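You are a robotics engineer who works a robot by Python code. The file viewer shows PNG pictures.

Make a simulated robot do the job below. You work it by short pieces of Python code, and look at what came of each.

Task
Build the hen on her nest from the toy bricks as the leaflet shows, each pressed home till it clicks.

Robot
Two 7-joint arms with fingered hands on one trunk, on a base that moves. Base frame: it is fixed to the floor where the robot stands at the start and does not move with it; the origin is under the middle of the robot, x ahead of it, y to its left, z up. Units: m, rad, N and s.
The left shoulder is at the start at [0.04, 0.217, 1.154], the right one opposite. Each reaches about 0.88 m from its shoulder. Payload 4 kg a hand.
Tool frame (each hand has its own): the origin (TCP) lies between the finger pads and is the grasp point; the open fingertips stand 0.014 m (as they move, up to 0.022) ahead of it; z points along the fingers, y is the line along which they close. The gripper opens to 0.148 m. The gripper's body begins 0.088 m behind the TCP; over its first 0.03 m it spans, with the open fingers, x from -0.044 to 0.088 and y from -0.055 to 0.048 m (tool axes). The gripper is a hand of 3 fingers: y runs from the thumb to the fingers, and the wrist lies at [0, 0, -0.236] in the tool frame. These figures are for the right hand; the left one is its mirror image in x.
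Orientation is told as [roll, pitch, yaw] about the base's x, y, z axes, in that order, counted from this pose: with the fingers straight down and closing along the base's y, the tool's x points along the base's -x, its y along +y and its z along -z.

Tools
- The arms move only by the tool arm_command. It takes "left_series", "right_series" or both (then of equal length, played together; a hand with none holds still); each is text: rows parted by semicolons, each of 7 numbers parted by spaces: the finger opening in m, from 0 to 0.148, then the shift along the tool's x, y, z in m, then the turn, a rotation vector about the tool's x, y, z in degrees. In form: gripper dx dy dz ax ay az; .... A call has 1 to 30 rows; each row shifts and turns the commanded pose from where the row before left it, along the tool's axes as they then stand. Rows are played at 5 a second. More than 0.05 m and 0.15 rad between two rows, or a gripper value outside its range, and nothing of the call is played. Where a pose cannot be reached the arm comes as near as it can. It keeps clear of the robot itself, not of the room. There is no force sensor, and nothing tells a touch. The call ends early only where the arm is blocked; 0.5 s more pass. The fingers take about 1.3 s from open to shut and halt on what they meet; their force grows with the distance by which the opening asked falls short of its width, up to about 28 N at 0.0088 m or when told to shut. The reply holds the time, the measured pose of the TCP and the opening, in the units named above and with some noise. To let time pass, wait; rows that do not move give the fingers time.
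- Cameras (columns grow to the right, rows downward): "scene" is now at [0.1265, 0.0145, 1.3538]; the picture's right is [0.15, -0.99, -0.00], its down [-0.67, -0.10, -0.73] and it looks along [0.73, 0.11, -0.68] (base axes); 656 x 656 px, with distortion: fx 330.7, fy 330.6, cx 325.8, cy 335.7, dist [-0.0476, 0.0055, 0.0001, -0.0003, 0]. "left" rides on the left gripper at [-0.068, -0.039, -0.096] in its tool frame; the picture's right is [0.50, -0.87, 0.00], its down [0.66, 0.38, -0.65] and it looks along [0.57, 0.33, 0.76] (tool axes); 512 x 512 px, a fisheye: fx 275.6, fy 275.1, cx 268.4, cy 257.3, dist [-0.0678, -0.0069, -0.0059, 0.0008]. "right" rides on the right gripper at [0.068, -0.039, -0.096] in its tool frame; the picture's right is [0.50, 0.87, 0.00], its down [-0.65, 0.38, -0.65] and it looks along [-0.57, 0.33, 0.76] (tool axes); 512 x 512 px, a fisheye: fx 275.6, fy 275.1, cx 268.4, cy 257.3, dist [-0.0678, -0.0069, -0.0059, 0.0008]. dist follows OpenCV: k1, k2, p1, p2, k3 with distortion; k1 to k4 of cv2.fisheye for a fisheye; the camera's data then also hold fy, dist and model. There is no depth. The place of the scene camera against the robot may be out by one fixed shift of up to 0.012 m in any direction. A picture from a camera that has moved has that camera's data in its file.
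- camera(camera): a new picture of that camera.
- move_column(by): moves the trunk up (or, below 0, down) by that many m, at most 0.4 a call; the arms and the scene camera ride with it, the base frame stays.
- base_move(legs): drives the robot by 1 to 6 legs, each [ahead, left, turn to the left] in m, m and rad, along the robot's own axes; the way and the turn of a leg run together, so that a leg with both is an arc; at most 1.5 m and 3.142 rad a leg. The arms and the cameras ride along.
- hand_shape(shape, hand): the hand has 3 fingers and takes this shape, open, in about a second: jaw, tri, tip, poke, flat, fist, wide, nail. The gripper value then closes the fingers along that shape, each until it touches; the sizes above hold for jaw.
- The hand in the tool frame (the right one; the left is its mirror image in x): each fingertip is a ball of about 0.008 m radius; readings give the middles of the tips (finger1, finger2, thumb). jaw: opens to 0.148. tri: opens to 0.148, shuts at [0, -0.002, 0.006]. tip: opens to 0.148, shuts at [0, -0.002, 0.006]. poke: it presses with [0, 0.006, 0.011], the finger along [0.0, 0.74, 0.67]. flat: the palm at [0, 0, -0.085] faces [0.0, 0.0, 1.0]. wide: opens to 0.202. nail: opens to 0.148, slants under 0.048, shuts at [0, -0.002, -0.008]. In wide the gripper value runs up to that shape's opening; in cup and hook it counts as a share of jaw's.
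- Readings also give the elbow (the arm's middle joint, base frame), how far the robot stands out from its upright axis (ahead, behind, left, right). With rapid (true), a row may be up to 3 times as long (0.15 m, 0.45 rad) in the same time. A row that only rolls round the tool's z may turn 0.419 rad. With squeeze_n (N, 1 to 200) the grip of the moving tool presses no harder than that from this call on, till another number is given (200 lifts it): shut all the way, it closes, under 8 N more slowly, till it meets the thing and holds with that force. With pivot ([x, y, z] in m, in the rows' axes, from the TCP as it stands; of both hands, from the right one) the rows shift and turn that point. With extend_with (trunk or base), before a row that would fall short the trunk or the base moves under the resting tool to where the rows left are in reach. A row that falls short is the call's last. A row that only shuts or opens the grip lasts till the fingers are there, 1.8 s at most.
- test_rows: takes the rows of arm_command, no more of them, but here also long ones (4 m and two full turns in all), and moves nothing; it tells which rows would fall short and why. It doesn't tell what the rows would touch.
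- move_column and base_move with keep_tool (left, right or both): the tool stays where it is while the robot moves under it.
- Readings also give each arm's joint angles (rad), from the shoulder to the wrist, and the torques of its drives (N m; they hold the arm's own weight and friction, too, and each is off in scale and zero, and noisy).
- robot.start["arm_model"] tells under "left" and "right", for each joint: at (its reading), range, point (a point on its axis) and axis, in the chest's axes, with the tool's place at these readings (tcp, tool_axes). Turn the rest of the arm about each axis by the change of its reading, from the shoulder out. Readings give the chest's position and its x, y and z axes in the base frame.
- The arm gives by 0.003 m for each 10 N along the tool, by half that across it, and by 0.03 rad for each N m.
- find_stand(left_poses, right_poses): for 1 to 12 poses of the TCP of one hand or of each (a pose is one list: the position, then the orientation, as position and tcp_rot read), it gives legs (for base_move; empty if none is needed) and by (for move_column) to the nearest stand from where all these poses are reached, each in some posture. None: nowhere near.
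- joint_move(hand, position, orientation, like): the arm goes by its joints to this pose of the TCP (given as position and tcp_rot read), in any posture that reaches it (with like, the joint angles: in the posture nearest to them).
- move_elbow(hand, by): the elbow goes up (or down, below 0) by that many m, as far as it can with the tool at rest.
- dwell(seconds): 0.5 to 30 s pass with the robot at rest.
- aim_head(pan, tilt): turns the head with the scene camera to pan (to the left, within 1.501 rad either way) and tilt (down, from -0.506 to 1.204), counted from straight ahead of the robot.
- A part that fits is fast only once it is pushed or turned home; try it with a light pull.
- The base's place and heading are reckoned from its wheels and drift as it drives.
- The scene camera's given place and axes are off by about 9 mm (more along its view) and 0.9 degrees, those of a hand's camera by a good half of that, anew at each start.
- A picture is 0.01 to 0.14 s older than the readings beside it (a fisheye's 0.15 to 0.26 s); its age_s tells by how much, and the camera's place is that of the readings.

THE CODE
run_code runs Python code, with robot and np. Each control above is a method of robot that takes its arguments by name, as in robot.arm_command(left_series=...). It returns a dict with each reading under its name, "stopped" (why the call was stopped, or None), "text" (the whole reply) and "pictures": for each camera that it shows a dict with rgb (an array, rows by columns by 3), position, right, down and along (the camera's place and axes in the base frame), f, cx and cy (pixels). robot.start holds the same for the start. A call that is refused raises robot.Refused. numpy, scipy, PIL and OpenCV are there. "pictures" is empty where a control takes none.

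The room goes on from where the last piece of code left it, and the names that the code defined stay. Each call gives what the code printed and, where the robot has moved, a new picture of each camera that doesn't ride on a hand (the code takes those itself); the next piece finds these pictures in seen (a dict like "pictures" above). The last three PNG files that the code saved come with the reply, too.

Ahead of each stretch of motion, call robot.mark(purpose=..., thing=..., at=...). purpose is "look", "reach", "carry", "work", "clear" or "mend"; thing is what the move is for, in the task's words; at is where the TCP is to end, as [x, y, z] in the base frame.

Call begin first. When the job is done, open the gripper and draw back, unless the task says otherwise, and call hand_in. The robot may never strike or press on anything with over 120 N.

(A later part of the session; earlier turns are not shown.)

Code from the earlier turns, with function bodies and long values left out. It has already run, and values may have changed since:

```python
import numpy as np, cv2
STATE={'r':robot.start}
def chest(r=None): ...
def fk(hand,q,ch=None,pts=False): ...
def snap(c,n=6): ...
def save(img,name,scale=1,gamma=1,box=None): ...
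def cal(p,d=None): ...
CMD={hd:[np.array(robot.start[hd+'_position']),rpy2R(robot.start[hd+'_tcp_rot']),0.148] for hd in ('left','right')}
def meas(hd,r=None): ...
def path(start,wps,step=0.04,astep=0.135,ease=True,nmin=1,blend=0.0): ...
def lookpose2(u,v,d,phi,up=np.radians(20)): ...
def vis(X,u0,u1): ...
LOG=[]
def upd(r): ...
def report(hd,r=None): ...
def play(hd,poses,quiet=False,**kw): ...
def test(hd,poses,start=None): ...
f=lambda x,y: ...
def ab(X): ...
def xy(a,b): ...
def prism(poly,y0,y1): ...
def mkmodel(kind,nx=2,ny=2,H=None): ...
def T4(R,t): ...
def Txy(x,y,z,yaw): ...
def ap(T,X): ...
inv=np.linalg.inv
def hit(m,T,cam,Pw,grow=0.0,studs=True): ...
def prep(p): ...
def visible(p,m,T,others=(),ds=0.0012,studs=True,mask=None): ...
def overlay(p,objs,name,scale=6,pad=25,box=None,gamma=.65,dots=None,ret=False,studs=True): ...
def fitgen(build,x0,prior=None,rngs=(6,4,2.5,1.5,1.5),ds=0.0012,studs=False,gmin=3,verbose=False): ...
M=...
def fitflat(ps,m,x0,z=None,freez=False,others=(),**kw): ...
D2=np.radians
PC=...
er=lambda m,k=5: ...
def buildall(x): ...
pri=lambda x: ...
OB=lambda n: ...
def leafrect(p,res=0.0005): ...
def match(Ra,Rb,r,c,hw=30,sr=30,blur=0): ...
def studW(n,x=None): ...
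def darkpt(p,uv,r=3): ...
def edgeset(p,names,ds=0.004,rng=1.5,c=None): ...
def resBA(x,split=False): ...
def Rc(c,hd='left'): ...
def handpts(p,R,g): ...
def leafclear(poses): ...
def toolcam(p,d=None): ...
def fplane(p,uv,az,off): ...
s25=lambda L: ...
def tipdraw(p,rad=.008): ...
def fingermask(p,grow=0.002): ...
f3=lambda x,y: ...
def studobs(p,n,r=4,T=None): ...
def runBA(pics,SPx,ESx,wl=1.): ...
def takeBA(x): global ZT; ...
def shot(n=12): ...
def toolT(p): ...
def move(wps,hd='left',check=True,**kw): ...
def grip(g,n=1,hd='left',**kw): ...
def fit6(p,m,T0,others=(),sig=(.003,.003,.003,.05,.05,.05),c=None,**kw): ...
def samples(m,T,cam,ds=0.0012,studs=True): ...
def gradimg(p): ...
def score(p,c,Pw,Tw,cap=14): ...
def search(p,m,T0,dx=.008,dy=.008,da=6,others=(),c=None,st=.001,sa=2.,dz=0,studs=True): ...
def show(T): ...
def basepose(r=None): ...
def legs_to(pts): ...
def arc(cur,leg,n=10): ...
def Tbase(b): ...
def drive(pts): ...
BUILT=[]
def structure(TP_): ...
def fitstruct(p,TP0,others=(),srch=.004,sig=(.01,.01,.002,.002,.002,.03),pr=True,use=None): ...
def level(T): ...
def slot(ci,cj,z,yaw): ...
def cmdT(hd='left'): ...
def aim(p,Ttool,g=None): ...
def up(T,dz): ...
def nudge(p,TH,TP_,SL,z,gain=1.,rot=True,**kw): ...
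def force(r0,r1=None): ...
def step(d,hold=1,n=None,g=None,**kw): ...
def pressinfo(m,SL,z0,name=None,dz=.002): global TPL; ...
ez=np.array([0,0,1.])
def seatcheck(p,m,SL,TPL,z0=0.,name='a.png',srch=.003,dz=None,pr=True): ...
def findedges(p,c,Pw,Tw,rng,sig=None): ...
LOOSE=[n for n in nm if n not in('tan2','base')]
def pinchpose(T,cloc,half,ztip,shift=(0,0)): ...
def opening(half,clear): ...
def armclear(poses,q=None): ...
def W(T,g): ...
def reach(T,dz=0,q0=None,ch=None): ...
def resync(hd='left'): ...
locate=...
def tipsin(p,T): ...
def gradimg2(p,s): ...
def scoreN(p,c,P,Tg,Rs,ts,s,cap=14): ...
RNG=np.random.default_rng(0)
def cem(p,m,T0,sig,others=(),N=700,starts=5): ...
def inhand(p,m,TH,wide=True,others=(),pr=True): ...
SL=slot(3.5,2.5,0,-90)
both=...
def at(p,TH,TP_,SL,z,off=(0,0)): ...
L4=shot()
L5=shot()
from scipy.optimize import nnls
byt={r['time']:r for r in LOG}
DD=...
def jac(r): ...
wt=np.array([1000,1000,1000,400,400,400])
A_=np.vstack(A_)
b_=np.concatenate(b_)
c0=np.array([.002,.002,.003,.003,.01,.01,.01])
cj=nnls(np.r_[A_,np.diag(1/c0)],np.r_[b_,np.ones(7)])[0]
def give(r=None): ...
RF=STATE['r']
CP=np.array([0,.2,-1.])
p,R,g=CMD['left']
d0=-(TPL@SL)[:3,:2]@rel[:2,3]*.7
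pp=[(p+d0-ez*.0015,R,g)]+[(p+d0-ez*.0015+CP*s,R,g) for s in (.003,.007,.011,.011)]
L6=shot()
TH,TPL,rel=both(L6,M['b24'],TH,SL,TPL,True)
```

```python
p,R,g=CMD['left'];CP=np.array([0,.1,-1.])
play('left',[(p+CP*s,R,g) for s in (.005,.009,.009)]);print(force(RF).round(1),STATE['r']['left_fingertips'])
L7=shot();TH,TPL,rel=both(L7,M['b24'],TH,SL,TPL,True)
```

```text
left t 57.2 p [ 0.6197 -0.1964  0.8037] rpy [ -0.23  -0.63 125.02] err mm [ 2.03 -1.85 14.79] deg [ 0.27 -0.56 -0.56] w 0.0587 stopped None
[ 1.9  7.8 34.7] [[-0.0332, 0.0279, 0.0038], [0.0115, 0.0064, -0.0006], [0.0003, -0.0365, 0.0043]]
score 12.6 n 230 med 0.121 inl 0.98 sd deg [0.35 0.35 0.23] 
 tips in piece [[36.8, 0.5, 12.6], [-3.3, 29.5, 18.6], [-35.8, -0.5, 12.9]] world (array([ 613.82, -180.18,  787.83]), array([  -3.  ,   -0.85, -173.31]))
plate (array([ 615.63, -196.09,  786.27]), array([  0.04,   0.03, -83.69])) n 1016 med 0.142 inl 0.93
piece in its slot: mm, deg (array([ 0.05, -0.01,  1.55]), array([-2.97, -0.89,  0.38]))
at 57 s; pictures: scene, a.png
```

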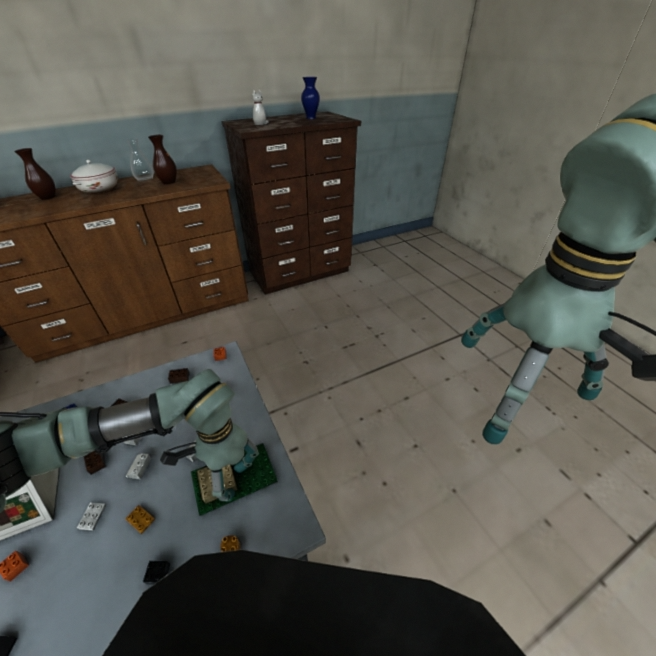

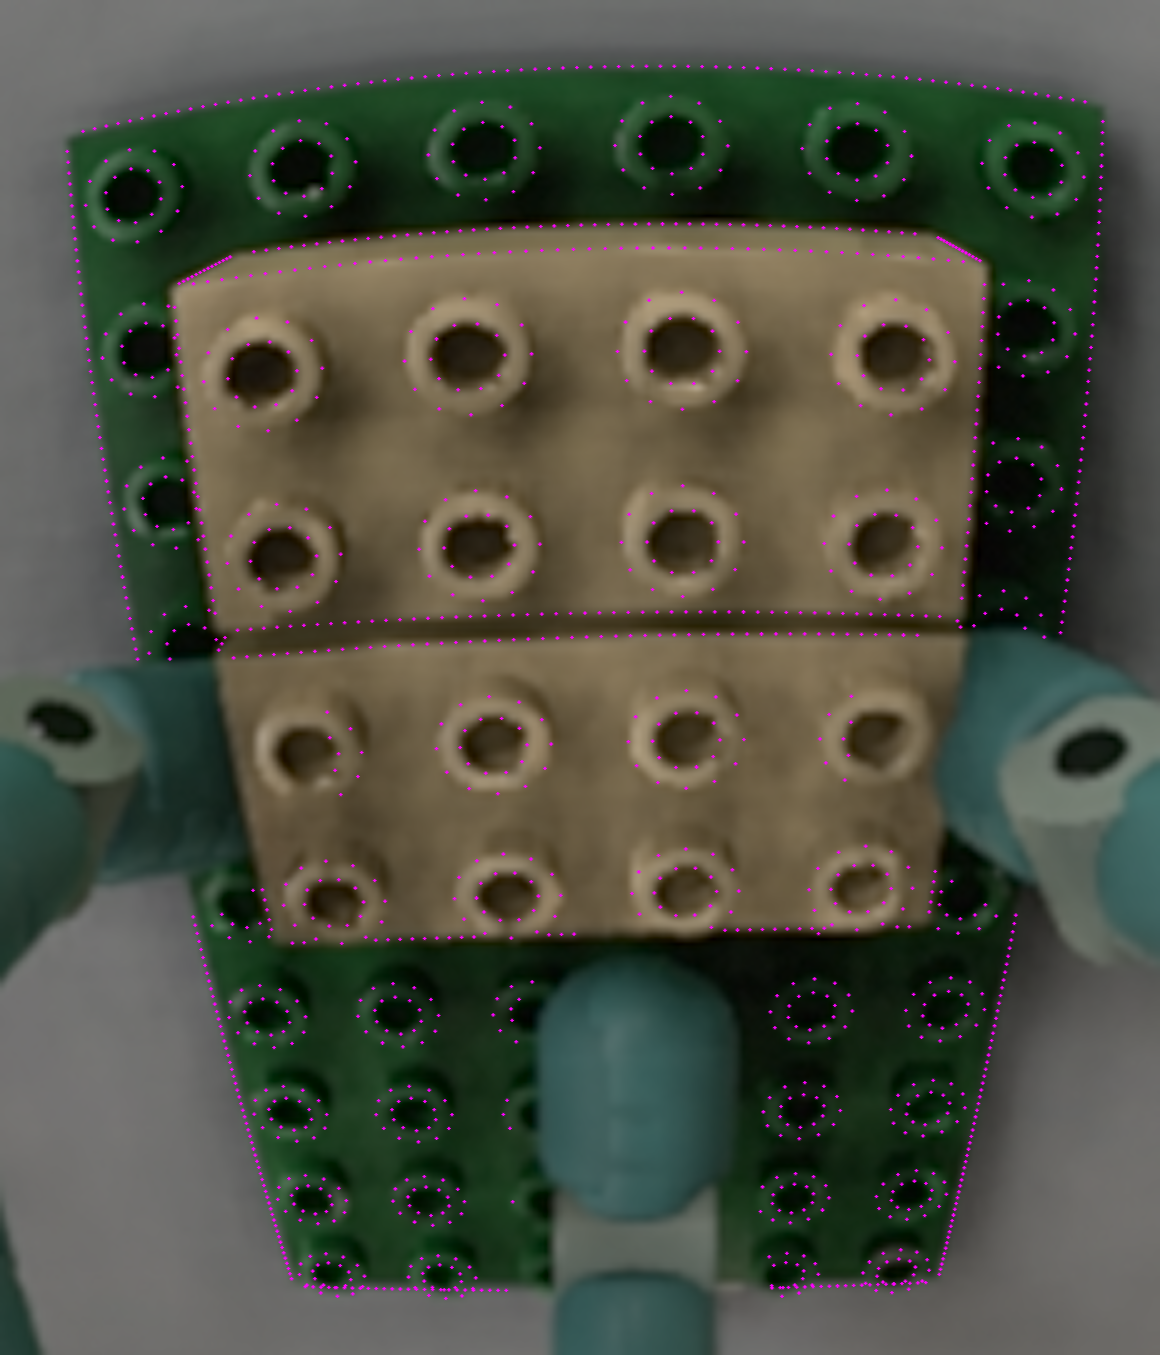

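```python
p,R,g=CMD['left'];CP=np.array([0,.6,-1.])
play('left',[(p+CP*s,R,g) for s in (.004,.004,.004)]);print(force(RF).round(1),STATE['r']['left_fingertips'])
L8=shot();TH,TPL,rel=both(L8,M['b24'],TH,SL,TPL,True)
```

```text
left t 57.9 p [ 0.6199 -0.196   0.8026] rpy [ -0.23  -0.86 124.79] err mm [ 2.23 -3.85 17.69] deg [ 0.45 -0.42 -0.79] w 0.0587 stopped None
[ 1.3  6.4 43.3] [[-0.0328, 0.0294, 0.0037], [0.0097, 0.0065, -0.001], [-0.0001, -0.0372, 0.0037]]
score 12.4 n 224 med 0.119 inl 0.98 sd deg [0.38 0.34 0.23] 
 tips in piece [[37.3, 1.1, 12.3], [-2.8, 27.5, 18.5], [-36.8, -1.6, 13.3]] world (array([ 614.16, -179.67,  786.86]), array([  -2.92,   -0.96, -173.41]))
plate (array([ 615.97, -195.58,  785.33]), array([  0.04,   0.02, -83.73])) n 1014 med 0.151 inl 0.9
piece in its slot: mm, deg (array([ 0.06, -0.01,  1.53]), array([-2.9 , -1.  ,  0.32]))
at 58 s; pictures: scene, a.png
```

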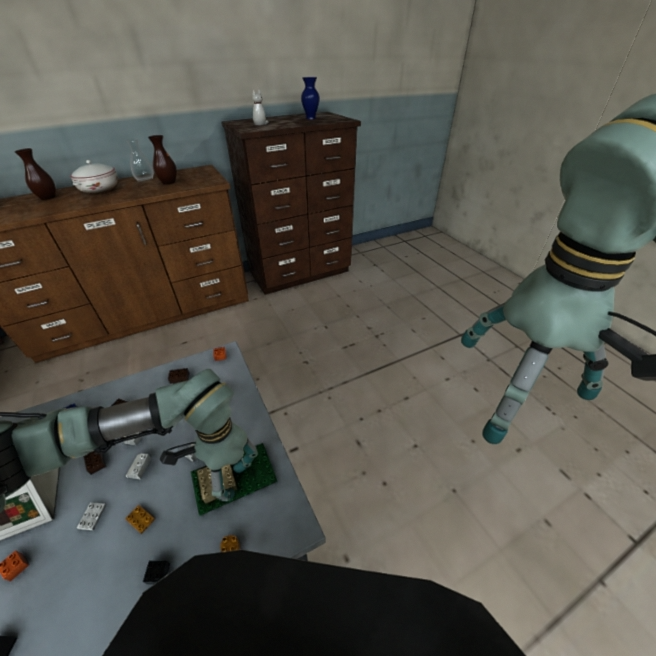

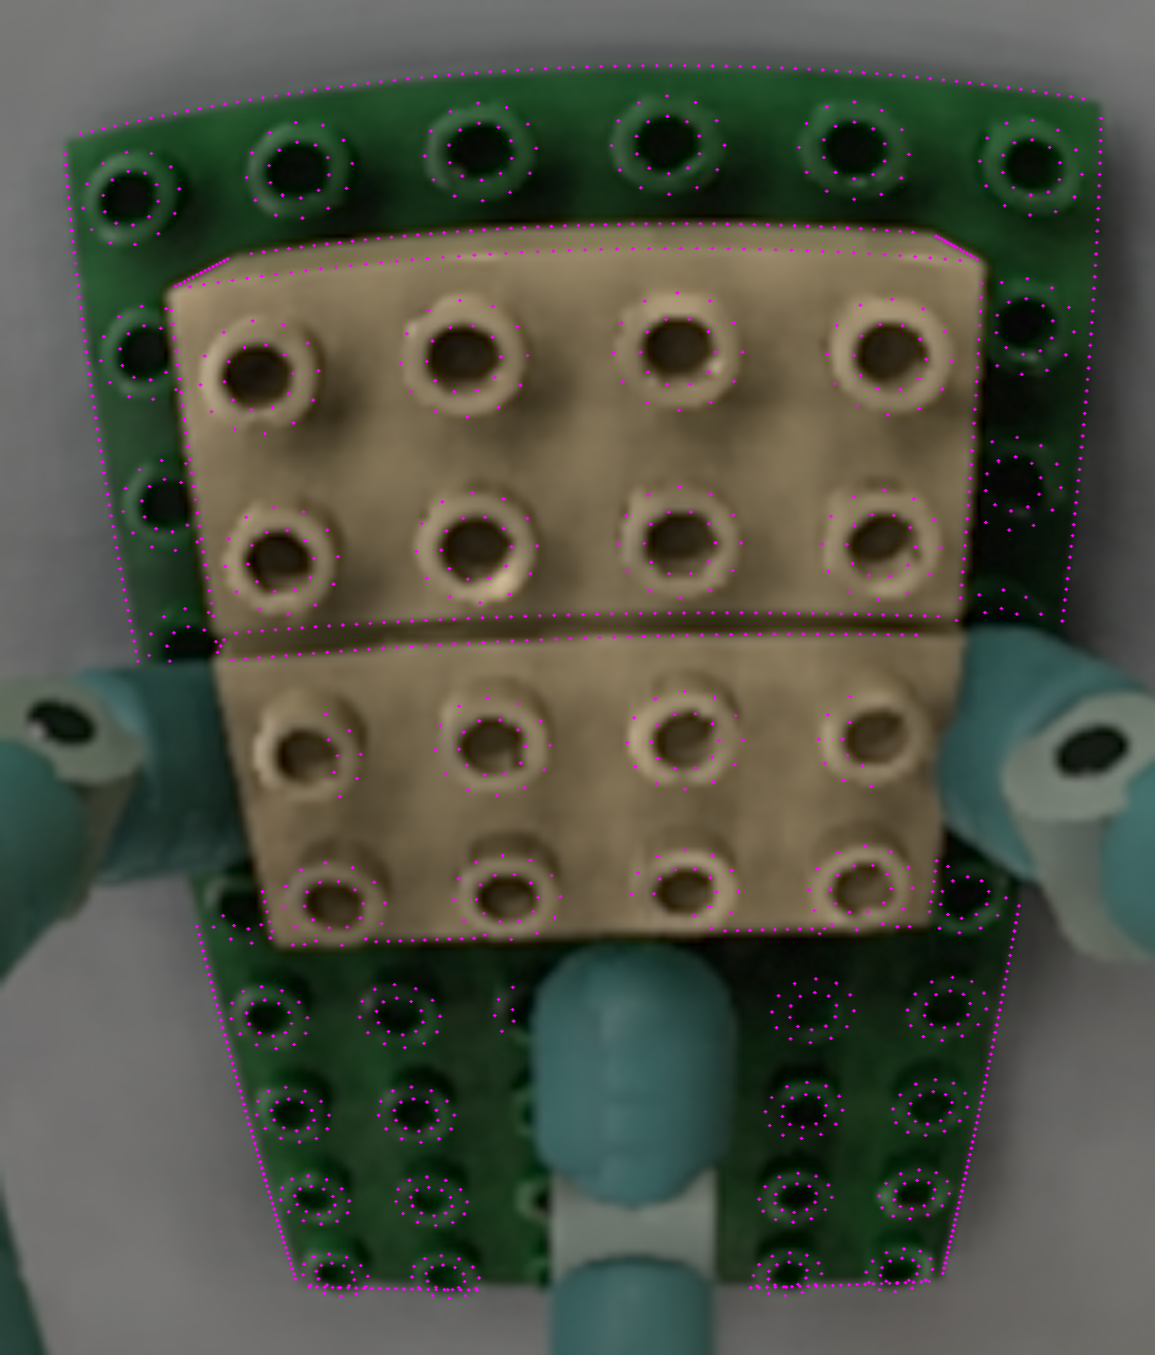

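```python
def tcp_in(p,T): return ap(inv(T),toolT(p)[:3,3])
def release(Pfree,gopen,rise,to=None):
    "back to the unloaded command pose, open, rise"
    p,R,g=CMD['left'];n=max(1,int(np.ceil(np.linalg.norm(Pfree-p)/.009)))
    pp=[(p+(Pfree-p)*(i+1)/n,R,g) for i in range(n)]+[(Pfree,R,gopen)]
    pp+=[(Pfree+ez*rise*s,R,gopen) for s in (.3,1.)]
    return pp
p,R,g=CMD['left'];err=np.array([-.0004,0,.0001])
Pfree=meas('left')[0]-err-ez*.001
pp=release(Pfree,opening(.032,.003),.026)
# over the middle, fingers shutting on the way
Tp=toolT(L8);c=np.arctan2(*(TPL@SL)[[1,0],1])
top=ap(TPL@SL,[0,-.003,.046])-Tp[:3,3]+meas('left')[0]-err
pp+=[((pp[-1][0]+top)/2+ez*.001,R,.04),(top,Rc(c),0.),(top,Rc(c),0.),(top,Rc(c),0.)]
print(test('left',pp));play('left',pp,squeeze_n=15)
def topinfo(m,SL,z0,name='a.png',n=8):
    global TPL
    p=shot(n);TP_,rel=seatcheck(p,m,SL,TPL,z0,name=name,srch=.003);TPL=level(TP_)
    print('F',force(RF).round(1),'tips in slot',tipsin(p,TP_@SL));return p,rel
RF=STATE['r'];L9,rel=topinfo(M['b24'],SL,.0015)
```

```text
every row is in reach
left t 61.2 p [ 0.6118 -0.1783  0.8316] rpy [  0.11   0.   126.05] err mm [-2.06 -1.48  0.86] deg [-0.07  0.09 -0.22] w 0.0406 stopped None
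plate (array([ 617.57, -196.63,  784.76]), array([  0.02,   0.01, -83.97])) n 713 med 0.108 inl 0.91
score 6.4 n 133 inl 0.87 in slot: mm, deg (array([-0.02,  0.09,  1.81]), array([ 1.92,  0.32, -0.03])) bottom z 1.1..2.5
F [-0. -0. -0.] tips in slot [[27.3, -16.2, 39.9], [3.1, 24.0, 40.5], [-21.7, -17.2, 40.4]]
at 62 s; pictures: scene, a.png
```

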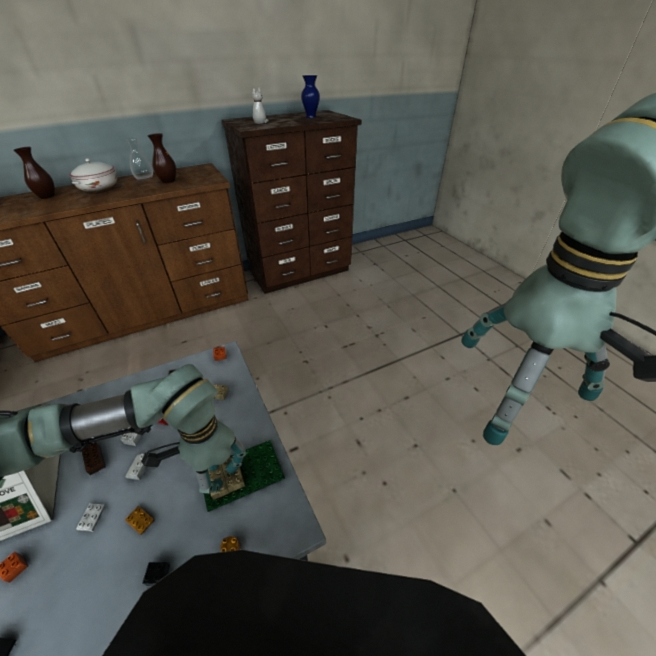

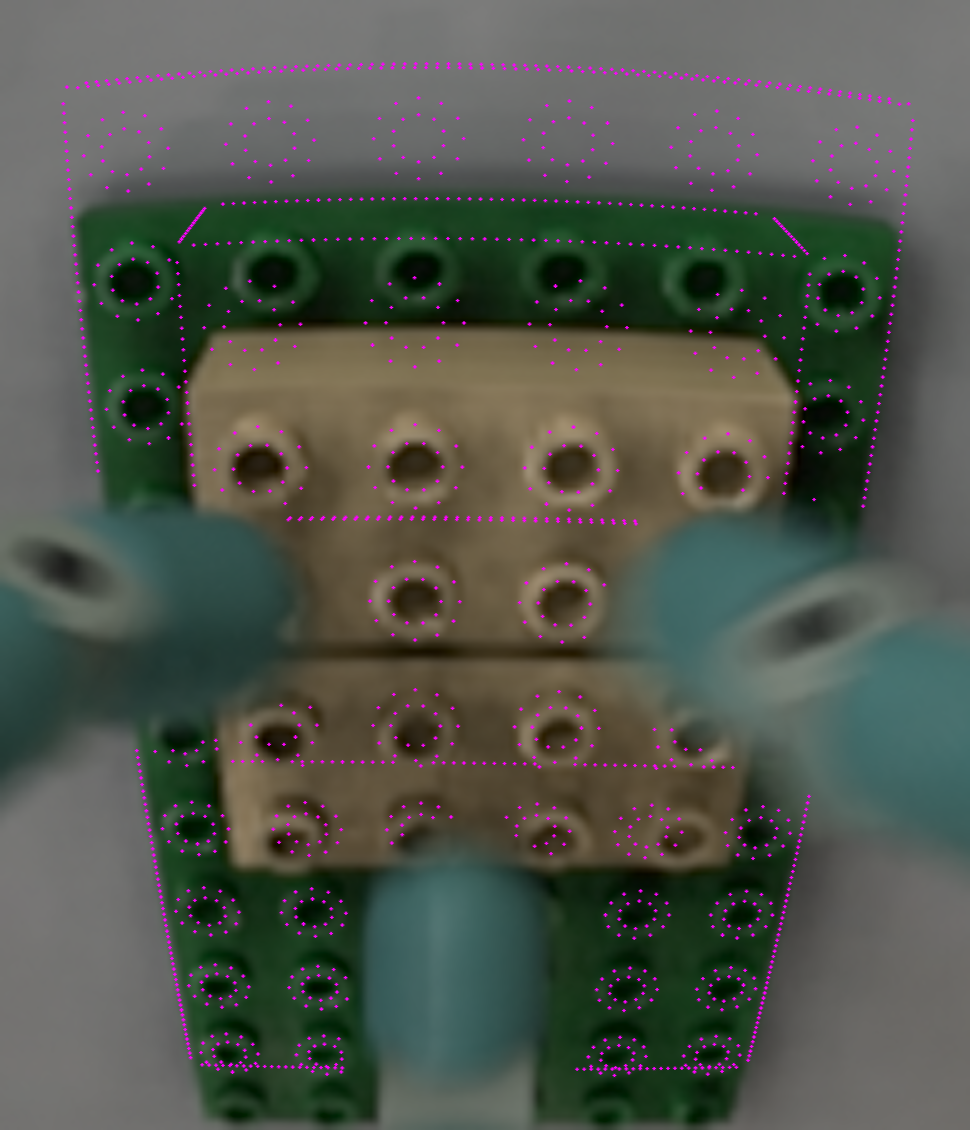

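```python
def findplate(p,TP0,others=(),rng=.022,da=6):
    c=cal(p);q=structure(TP0);Ps=[];Ts=[]
    for i,(m,T) in enumerate(q):
        P,Tg,K=visible(p,m,T,[o for j,o in enumerate(q) if j!=i]+list(others),.003);k=(K<2)|(RNG.random(len(K))<.3);Ps.append(ap(T,P[k]));Ts.append(Tg[k]@T[:3,:3].T)
    P=ap(inv(TP0),np.vstack(Ps));Tg=np.vstack(Ts)@TP0[:3,:3];best=(-9,None);g=np.arange(-rng,rng+1e-6,.0015)
    for a in np.arange(-da,da+.1,1.5):
        for x in g:
            Tn=[TP0@Txy(x,y,0,D2(a)) for y in g];s=scoreN(p,c,P,Tg,np.array([t[:3,:3] for t in Tn]),np.array([t[:3,3] for t in Tn]),1.6)
            if s.max()>best[0]:best=(s.max(),Tn[s.argmax()])
    return best[1]
r=robot.camera(camera='left')
STATE['r']=dict(STATE['r']);STATE['r']['left_fingertips']=[[-0.0054,0.0029,0.0053],[0.003,0.0034,0.006],[0.0001,-0.0071,0.0057]]
p=shot(8);TPL=findplate(p,TPL,[(M['b24'],TPL@SL)]);print(show(TPL))
L9,rel=topinfo(M['b24'],SL,.0015)
```

```text
(array([ 619.7 , -211.99,  784.76]), array([  0.  ,   0.  , -83.97]))
plate (array([ 619.27, -212.62,  784.89]), array([  0.02,   0.02, -83.94])) n 760 med 0.156 inl 0.91
score 10.2 n 13 inl 0.85 in slot: mm, deg (array([0.05, 0.18, 2.91]), array([ 9.34, -0.69, -0.01])) bottom z -0.1..5.9
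F [-0. -0. -0.] tips in slot [[8.5, -21.5, 40.8], [4.7, -13.9, 40.1], [-2.9, -21.7, 40.4]]
at 62 s; pictures: a.png
```

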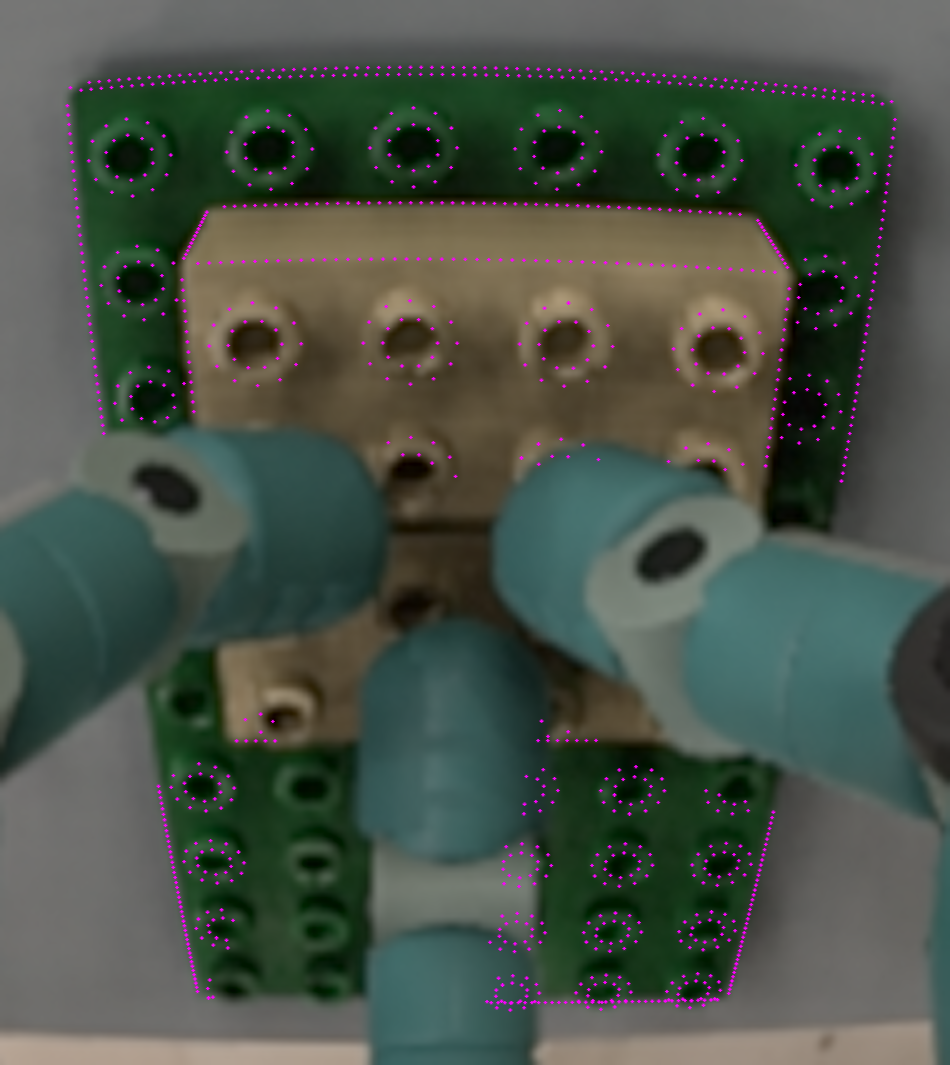

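```python
Tw=TPL@SL;Tt=T4(Rc(np.arctan2(*Tw[[1,0],1])),ap(Tw,[0,-.003,.045]))
w=aim(L9,Tt,0.);play('left',[w,w,w]);RF=STATE['r'];print(RF['left_fingertips'])
L10=shot(8);TPL=level(fitstruct(L10,TPL,[(M['b24'],Tw)]));print(tipsin(L10,TPL@SL))
save(L10['rgb'],'a.png',4,.65,(150,100,400,380))
```

```text
left t 63.4 p [ 0.6187 -0.1923  0.8299] rpy [  0.11   0.   126.05] err mm [-0.01 -0.69  0.29] deg [-0.14  0.22 -0.21] w 0.0 stopped None
[[-0.0054, 0.0038, 0.0064], [0.0038, 0.0041, 0.0066], [0.0012, -0.0051, 0.006]]
plate (array([ 619.16, -212.77,  785.37]), array([  0.04,  -0.  , -84.03])) n 875 med 0.152 inl 0.92
[[5.0, -5.0, 39.0], [0.7, 3.1, 38.8], [-6.0, -3.8, 39.4]]
at 63 s; pictures: scene, a.png
```

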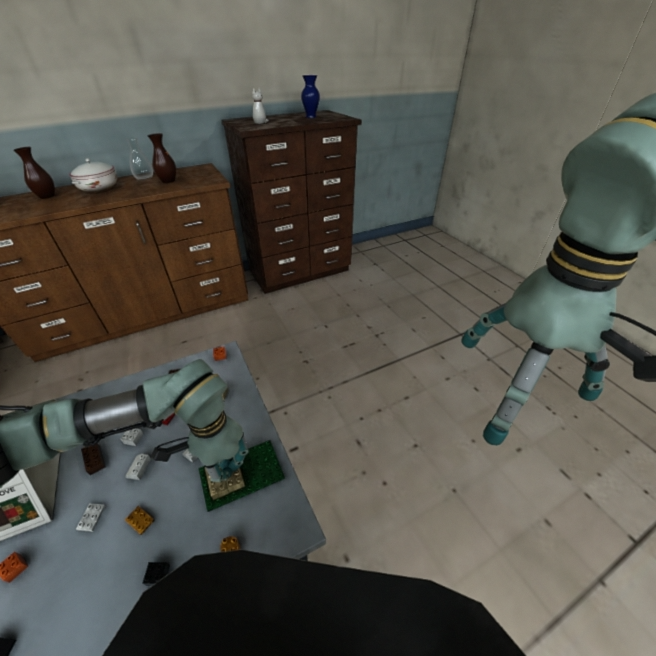

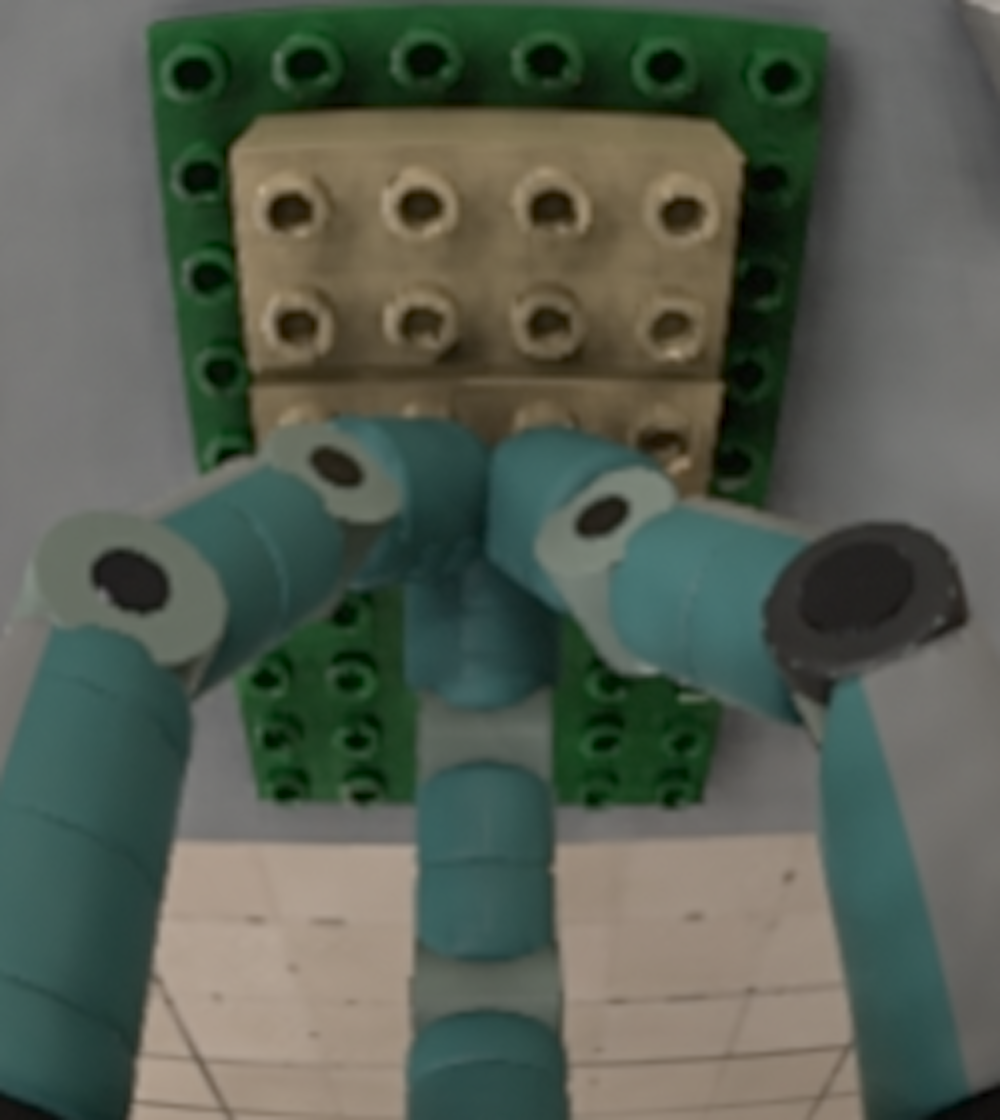

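```python
p,R,g=CMD['left'];Pfree=p.copy();CP=np.array([0,.2,-1.])
play('left',[(p-ez*.005,R,0)]+[(p-ez*.005+CP*s,R,0) for s in (.005,.010,.015,.019,.019,.019)])
L11=shot(8);TPL=level(fitstruct(L11,TPL,[(M['b24'],TPL@SL)]));print(force(RF).round(1),tipsin(L11,TPL@SL))
save(L11['rgb'],'a.png',5,.65,(150,100,400,330))
```

```text
left t 64.8 p [ 0.6181 -0.1909  0.8237] rpy [ -0.11   0.57 125.99] err mm [-0.61 -3.09 18.09] deg [-0.47 -0.3  -0.27] w 0.0 stopped None
plate (array([ 620.03, -211.62,  785.56]), array([  0.02,   0.01, -83.99])) n 866 med 0.164 inl 0.84
[-5.   5.2 45. ] [[5.4, -7.3, 32.8], [1.7, 1.4, 31.4], [-4.7, -7.6, 34.1]]
at 65 s; pictures: scene, a.png
```

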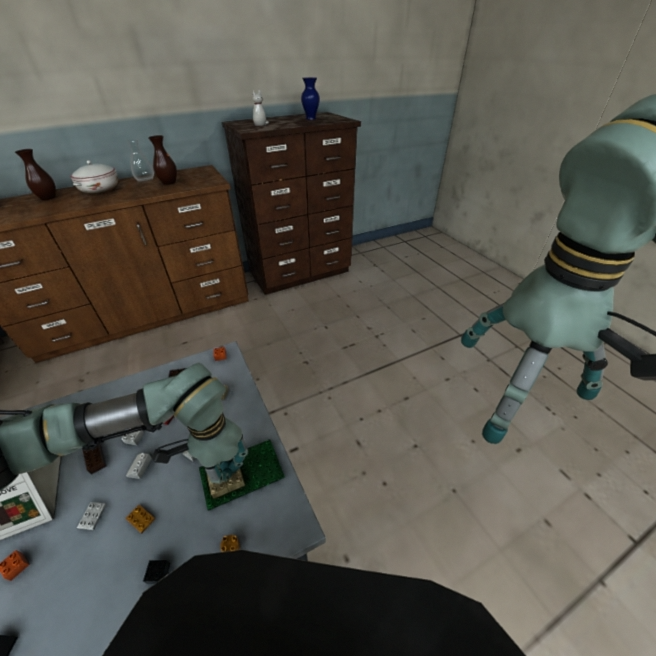

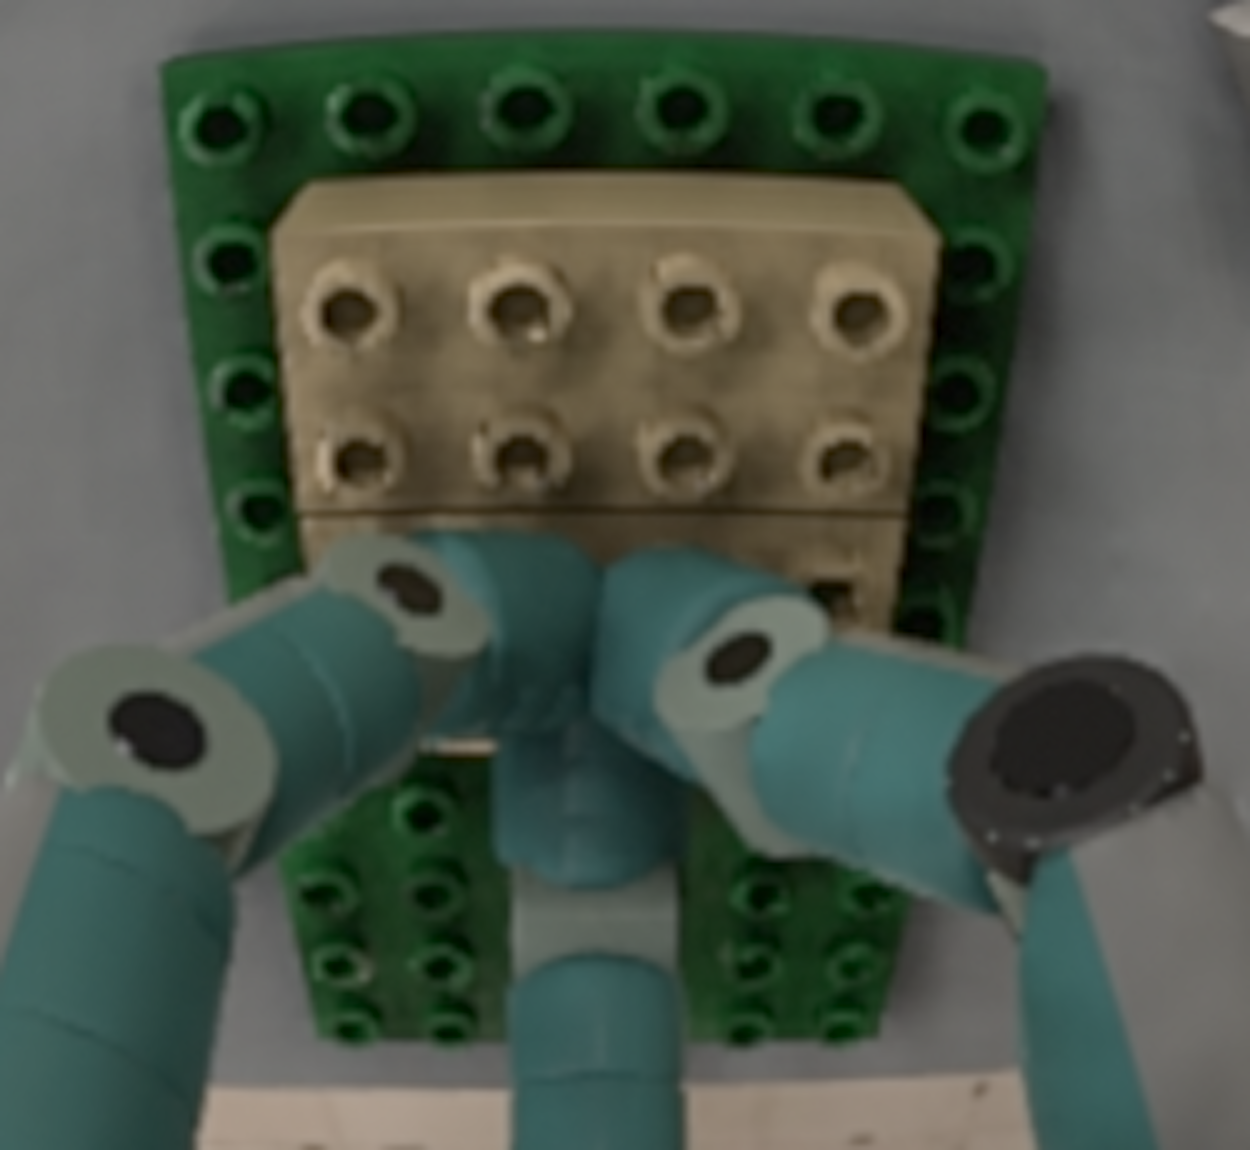

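```python
p,R,g=CMD['left']
robot.mark(purpose='clear',thing='tan 2x4 brick',at=list(map(float,meas('left')[0]+[0,0,.04])))
pp=[(p+(Pfree-ez*.005-p)*s,R,0) for s in (.35,.7,1.)]+[(Pfree+ez*.008,R,0.),(Pfree+ez*.025,R,.04),(Pfree+ez*.035,R,.08),(Pfree+ez*.035,R,.09),(Pfree+ez*.035,R,.09)]
play('left',pp)
L12=shot();TPL,rel=seatcheck(L12,M['b24'],SL,TPL,0.);TPL=level(TPL)
S6=snap('scene',8);overlay(S6,[OB(n) for n in LOOSE if n!='tan1'],'b.png',4,studs=False)
```

```text
left t 67.3 p [ 0.6174 -0.1932  0.8681] rpy [ -0.06   0.17 125.94] err mm [-1.31 -1.59  3.49] deg [-0.18 -0.02 -0.32] w 0.0898 stopped None
plate (array([ 620.62, -212.54,  786.05]), array([  0.02,   0.02, -83.99])) n 1369 med 0.122 inl 0.93
score 10.7 n 306 inl 0.95 in slot: mm, deg (array([-0.01, -0.09,  0.28]), array([-0.15,  0.1 ,  0.26])) bottom z 0.2..0.4
at 67 s; pictures: scene, a.png, b.png
```

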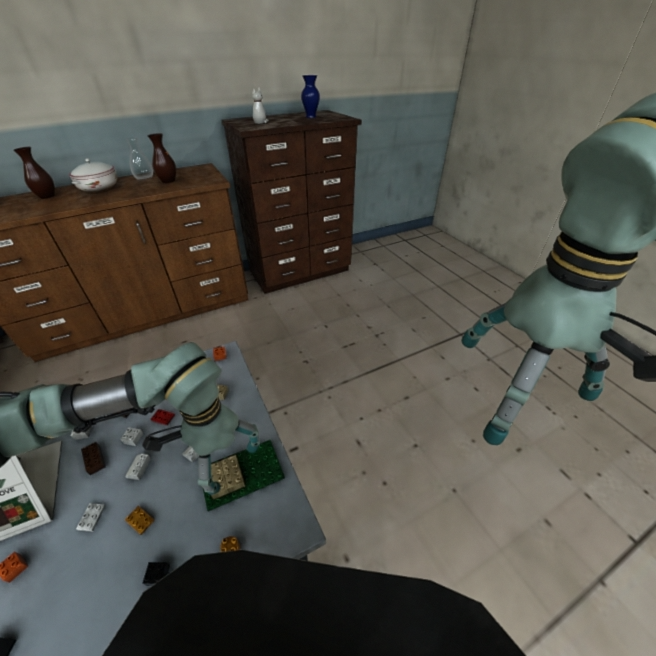

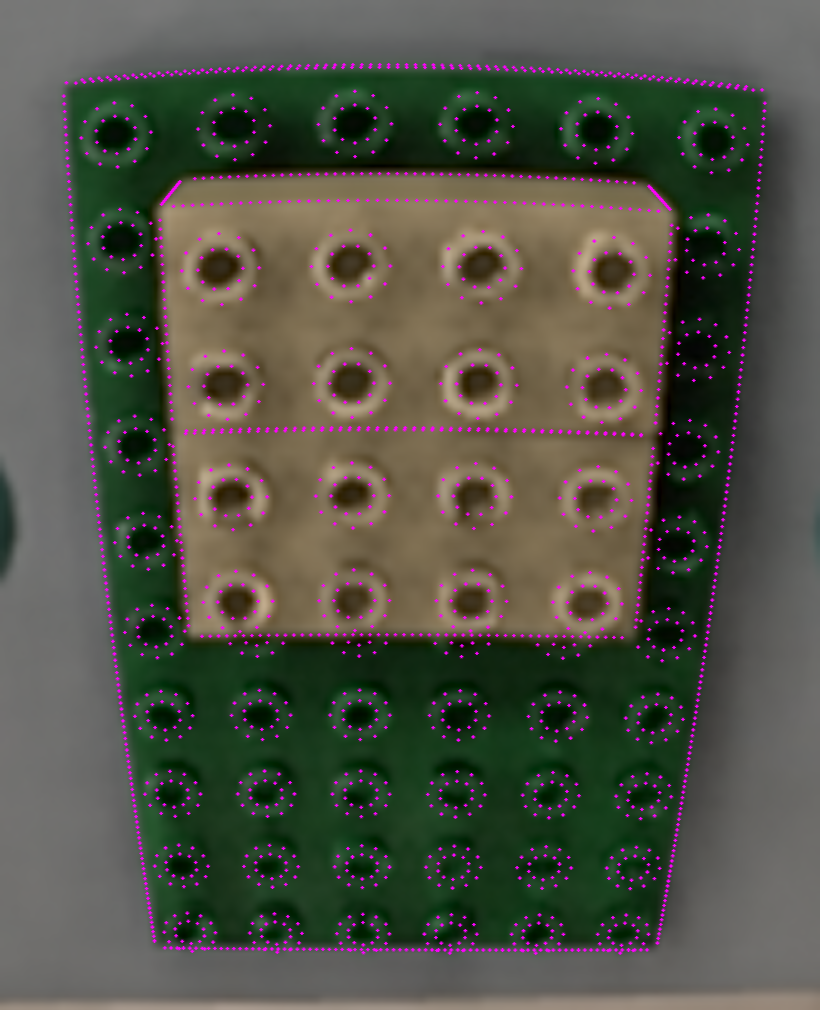

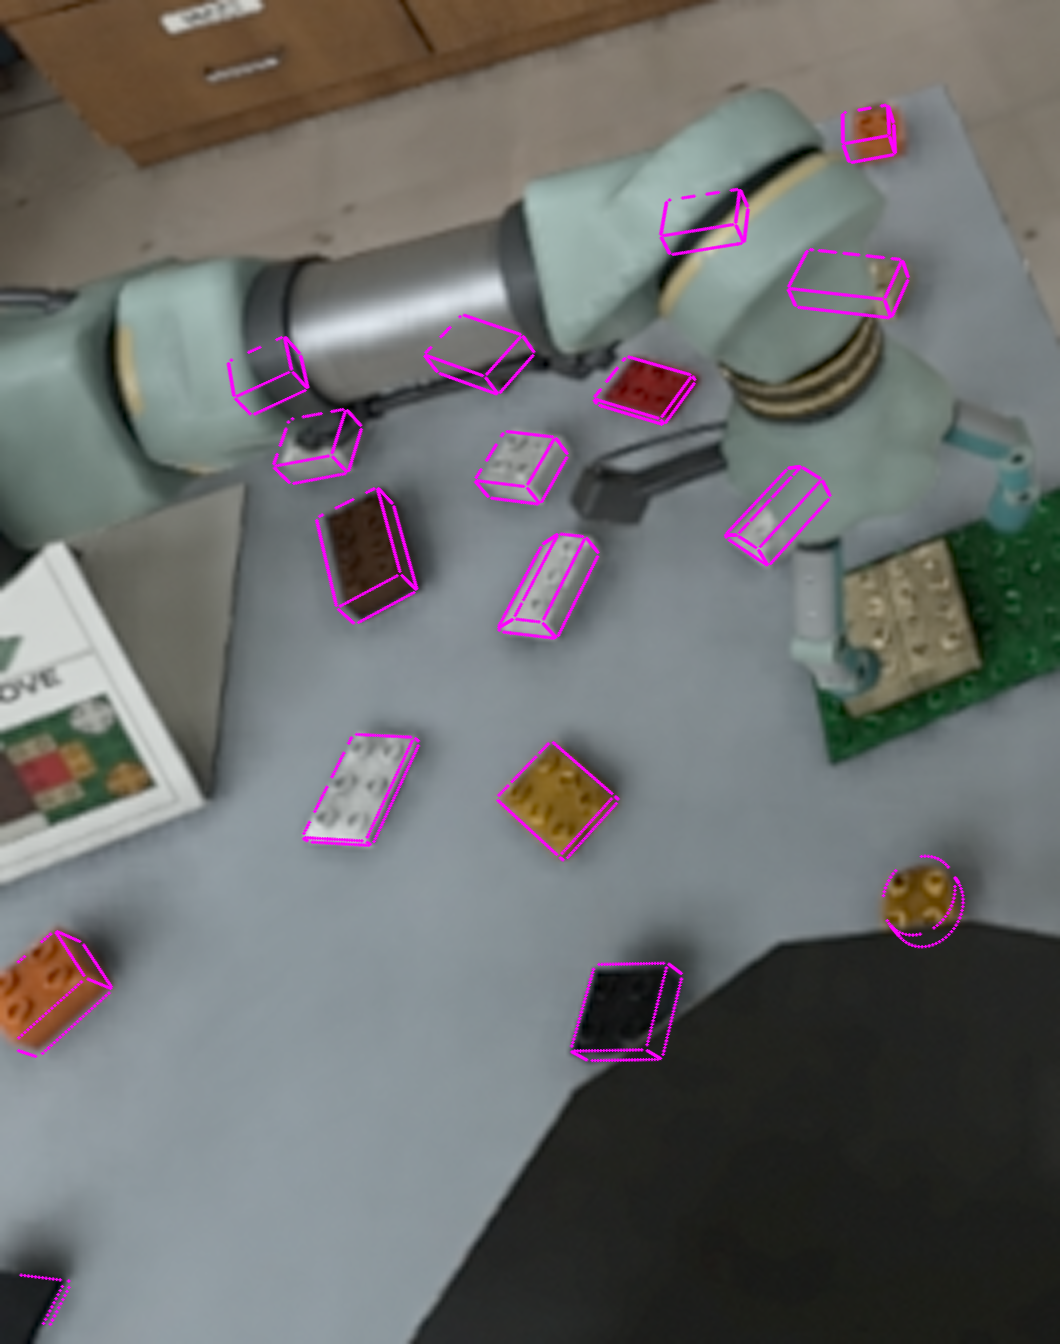

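```python
BUILT.append(('tanB',M['b24'],SL));LOOSE.remove('tan1')
def hover(n,cloc,half,ztip,thing,shift=(0,0),via=(),clear=.006,hz=.032,go=True):
    Tg=pinchpose(OB(n)[1],cloc,half,ztip,shift);g=opening(half,clear);hv=up(Tg,hz)
    p,R,g0=CMD['left'];d=p-hv[:3,3];d[2]=0;d=d/max(np.linalg.norm(d),1e-6)*min(.035,np.linalg.norm(d)/2)
    pp=path(CMD['left'],list(via)+[(hv[:3,3]+d+[0,0,max(.015,min(.04,p[2]-hv[2,3]))],hv[:3,:3],g),W(hv,g)],blend=1.);pp+=[pp[-1]]
    t=test('left',pp[:30]);print(len(pp),t,'leaflet',leafclear(pp).min().round(3),armclear(pp))
    if 'every row' not in t or not go: return None
    robot.mark(purpose='reach',thing=thing,at=list(map(float,Tg[:3,3])))
    play('left',pp);print(STATE['r']['left_joint angles']);return shot()
p=hover('tan3',-90,.032,.0175,'tan 2x4 brick')
if p is not None: LH1=p;Tb=locate(p,'tan3',.009)
```

```text
12 every row is in reach leaflet 0.257 (np.float64(0.144), array([ 1.13,  0.44, -0.97,  0.57, -2.65,  1.73,  1.62]), np.float64(0.0002))
left t 71.1 p [ 0.8729 -0.181   0.8389] rpy [   0.34   -0.17 -176.87] err mm [-0.94  0.    2.9 ] deg [-0.35  0.15 -0.17] w 0.0898 stopped None
[1.157, 0.506, -1.162, 0.677, -2.456, 1.688, 1.716]
tan3 score 10.3 [-6.0, -4.0, 0.0, 0.0] (array([ 854.54, -178.05,  780.16]), array([ 0.  ,  0.  , 64.09])) 389 0.93
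at 71 s; pictures: scene, a.png
```

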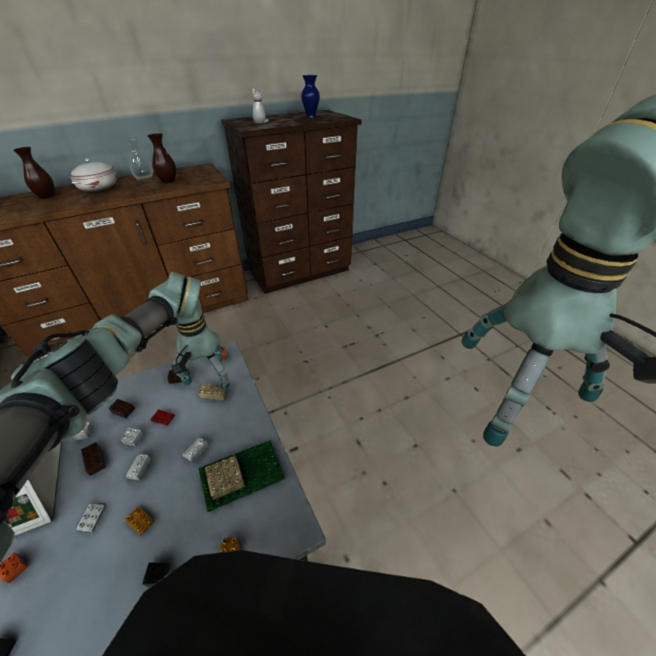

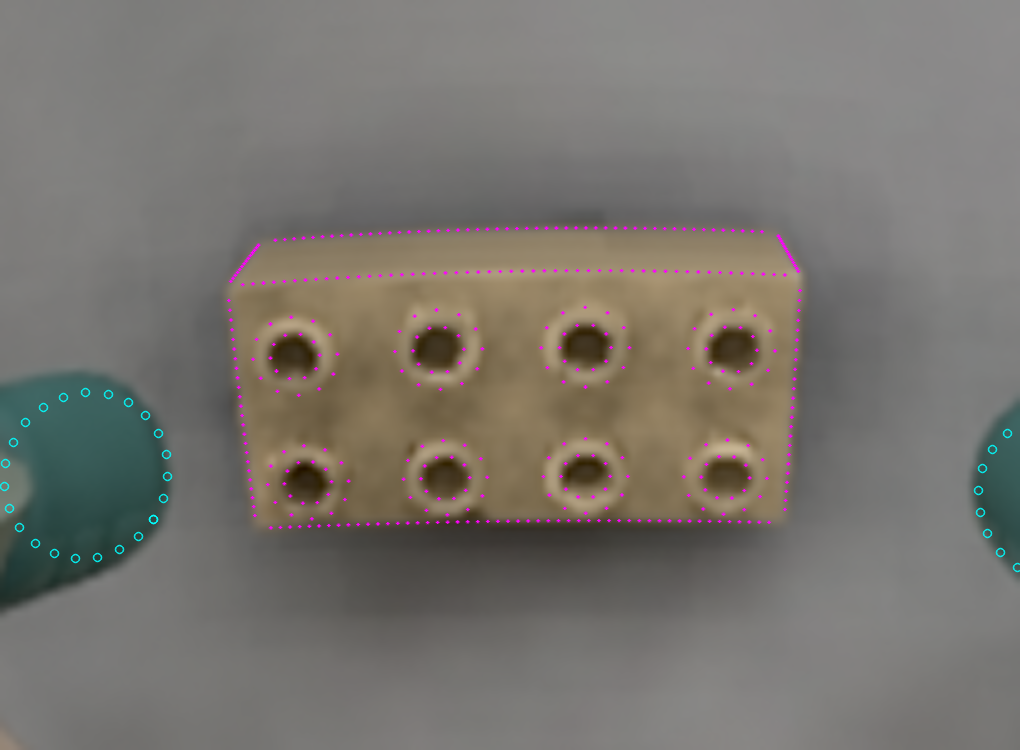

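```python
def grasp(p,n,Tb,cloc,half,ztip,sq=12,shift=(0,0),short=.004,clear=.004,gclose=None):
    m=M[PC[n][0]];Tg=pinchpose(Tb,cloc,half,ztip,shift);w=aim(p,Tg,opening(half,clear))
    pp=path(CMD['left'],[(w[0]+[0,0,.014],w[1],CMD['left'][2]),w],step=.012);play('left',pp+[pp[-1]],quiet=True)
    q=shot(8);Tb=locate(q,n,.002,0,None);tips=np.array(tipsin(q,Tb));print(' tips before closing',tips.tolist())
    w=aim(q,pinchpose(Tb,cloc,half,ztip,shift));d=w[0]-CMD['left'][0];print(' rest mm',(d*1000).round(1))
    P_,R,g=CMD['left'];gc=2*((half+.0053)/np.cos(D2(30))-.008)-short-.006 if gclose is None else gclose;pp=[]
    if np.linalg.norm(d)>.0012: P_=P_+d;pp=[(P_,R,g)]*2
    play('left',pp+[(P_,R,gc)]*2,squeeze_n=sq);print(STATE['r']['left_fingertips'])
    q=shot(8);TH=inhand(q,m,inv(pinchpose(Tb,cloc,half,ztip,shift))@Tb)
    overlay(q,[(m,toolT(q)@TH)],'b.png',4,50,dots=tipdraw(q,.008));LOOSE.remove(n);return TH
TH=grasp(LH1,'tan3',Tb,-90,.032,.0175)
```

```text
tan3 score 10.6 [0.0, 2.0, 0.0, 0.0] (array([ 853.03, -177.72,  779.98]), array([ 0.  ,  0.  , 63.91])) 372 0.87
 tips before closing [[-44.6, 1.5, 17.2], [-0.2, -75.1, 16.3], [42.7, 1.3, 17.0]]
 rest mm [-0.5  1.   0.5]
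left t 74.9 p [ 0.873  -0.1886  0.8015] rpy [  -0.06    0.   -175.96] err mm [-1.05 -0.68  0.82] deg [-0.23  0.2  -0.18] w 0.063 stopped None
[[-0.0351, 0.0237, 0.0059], [0.0219, 0.0129, 0.0029], [-0.0002, -0.0415, 0.0063]]
score 10.8 n 343 med 0.161 inl 0.95 sd deg [0.22 0.31 0.16] 
 tips in piece [[-36.9, 3.8, 16.7], [-2.8, -43.3, 16.8], [37.0, 0.0, 16.0]] world (array([ 858.67, -181.9 ,  780.5 ]), array([-3.65, -0.11, 68.75]))
at 75 s; pictures: scene, b.png
```

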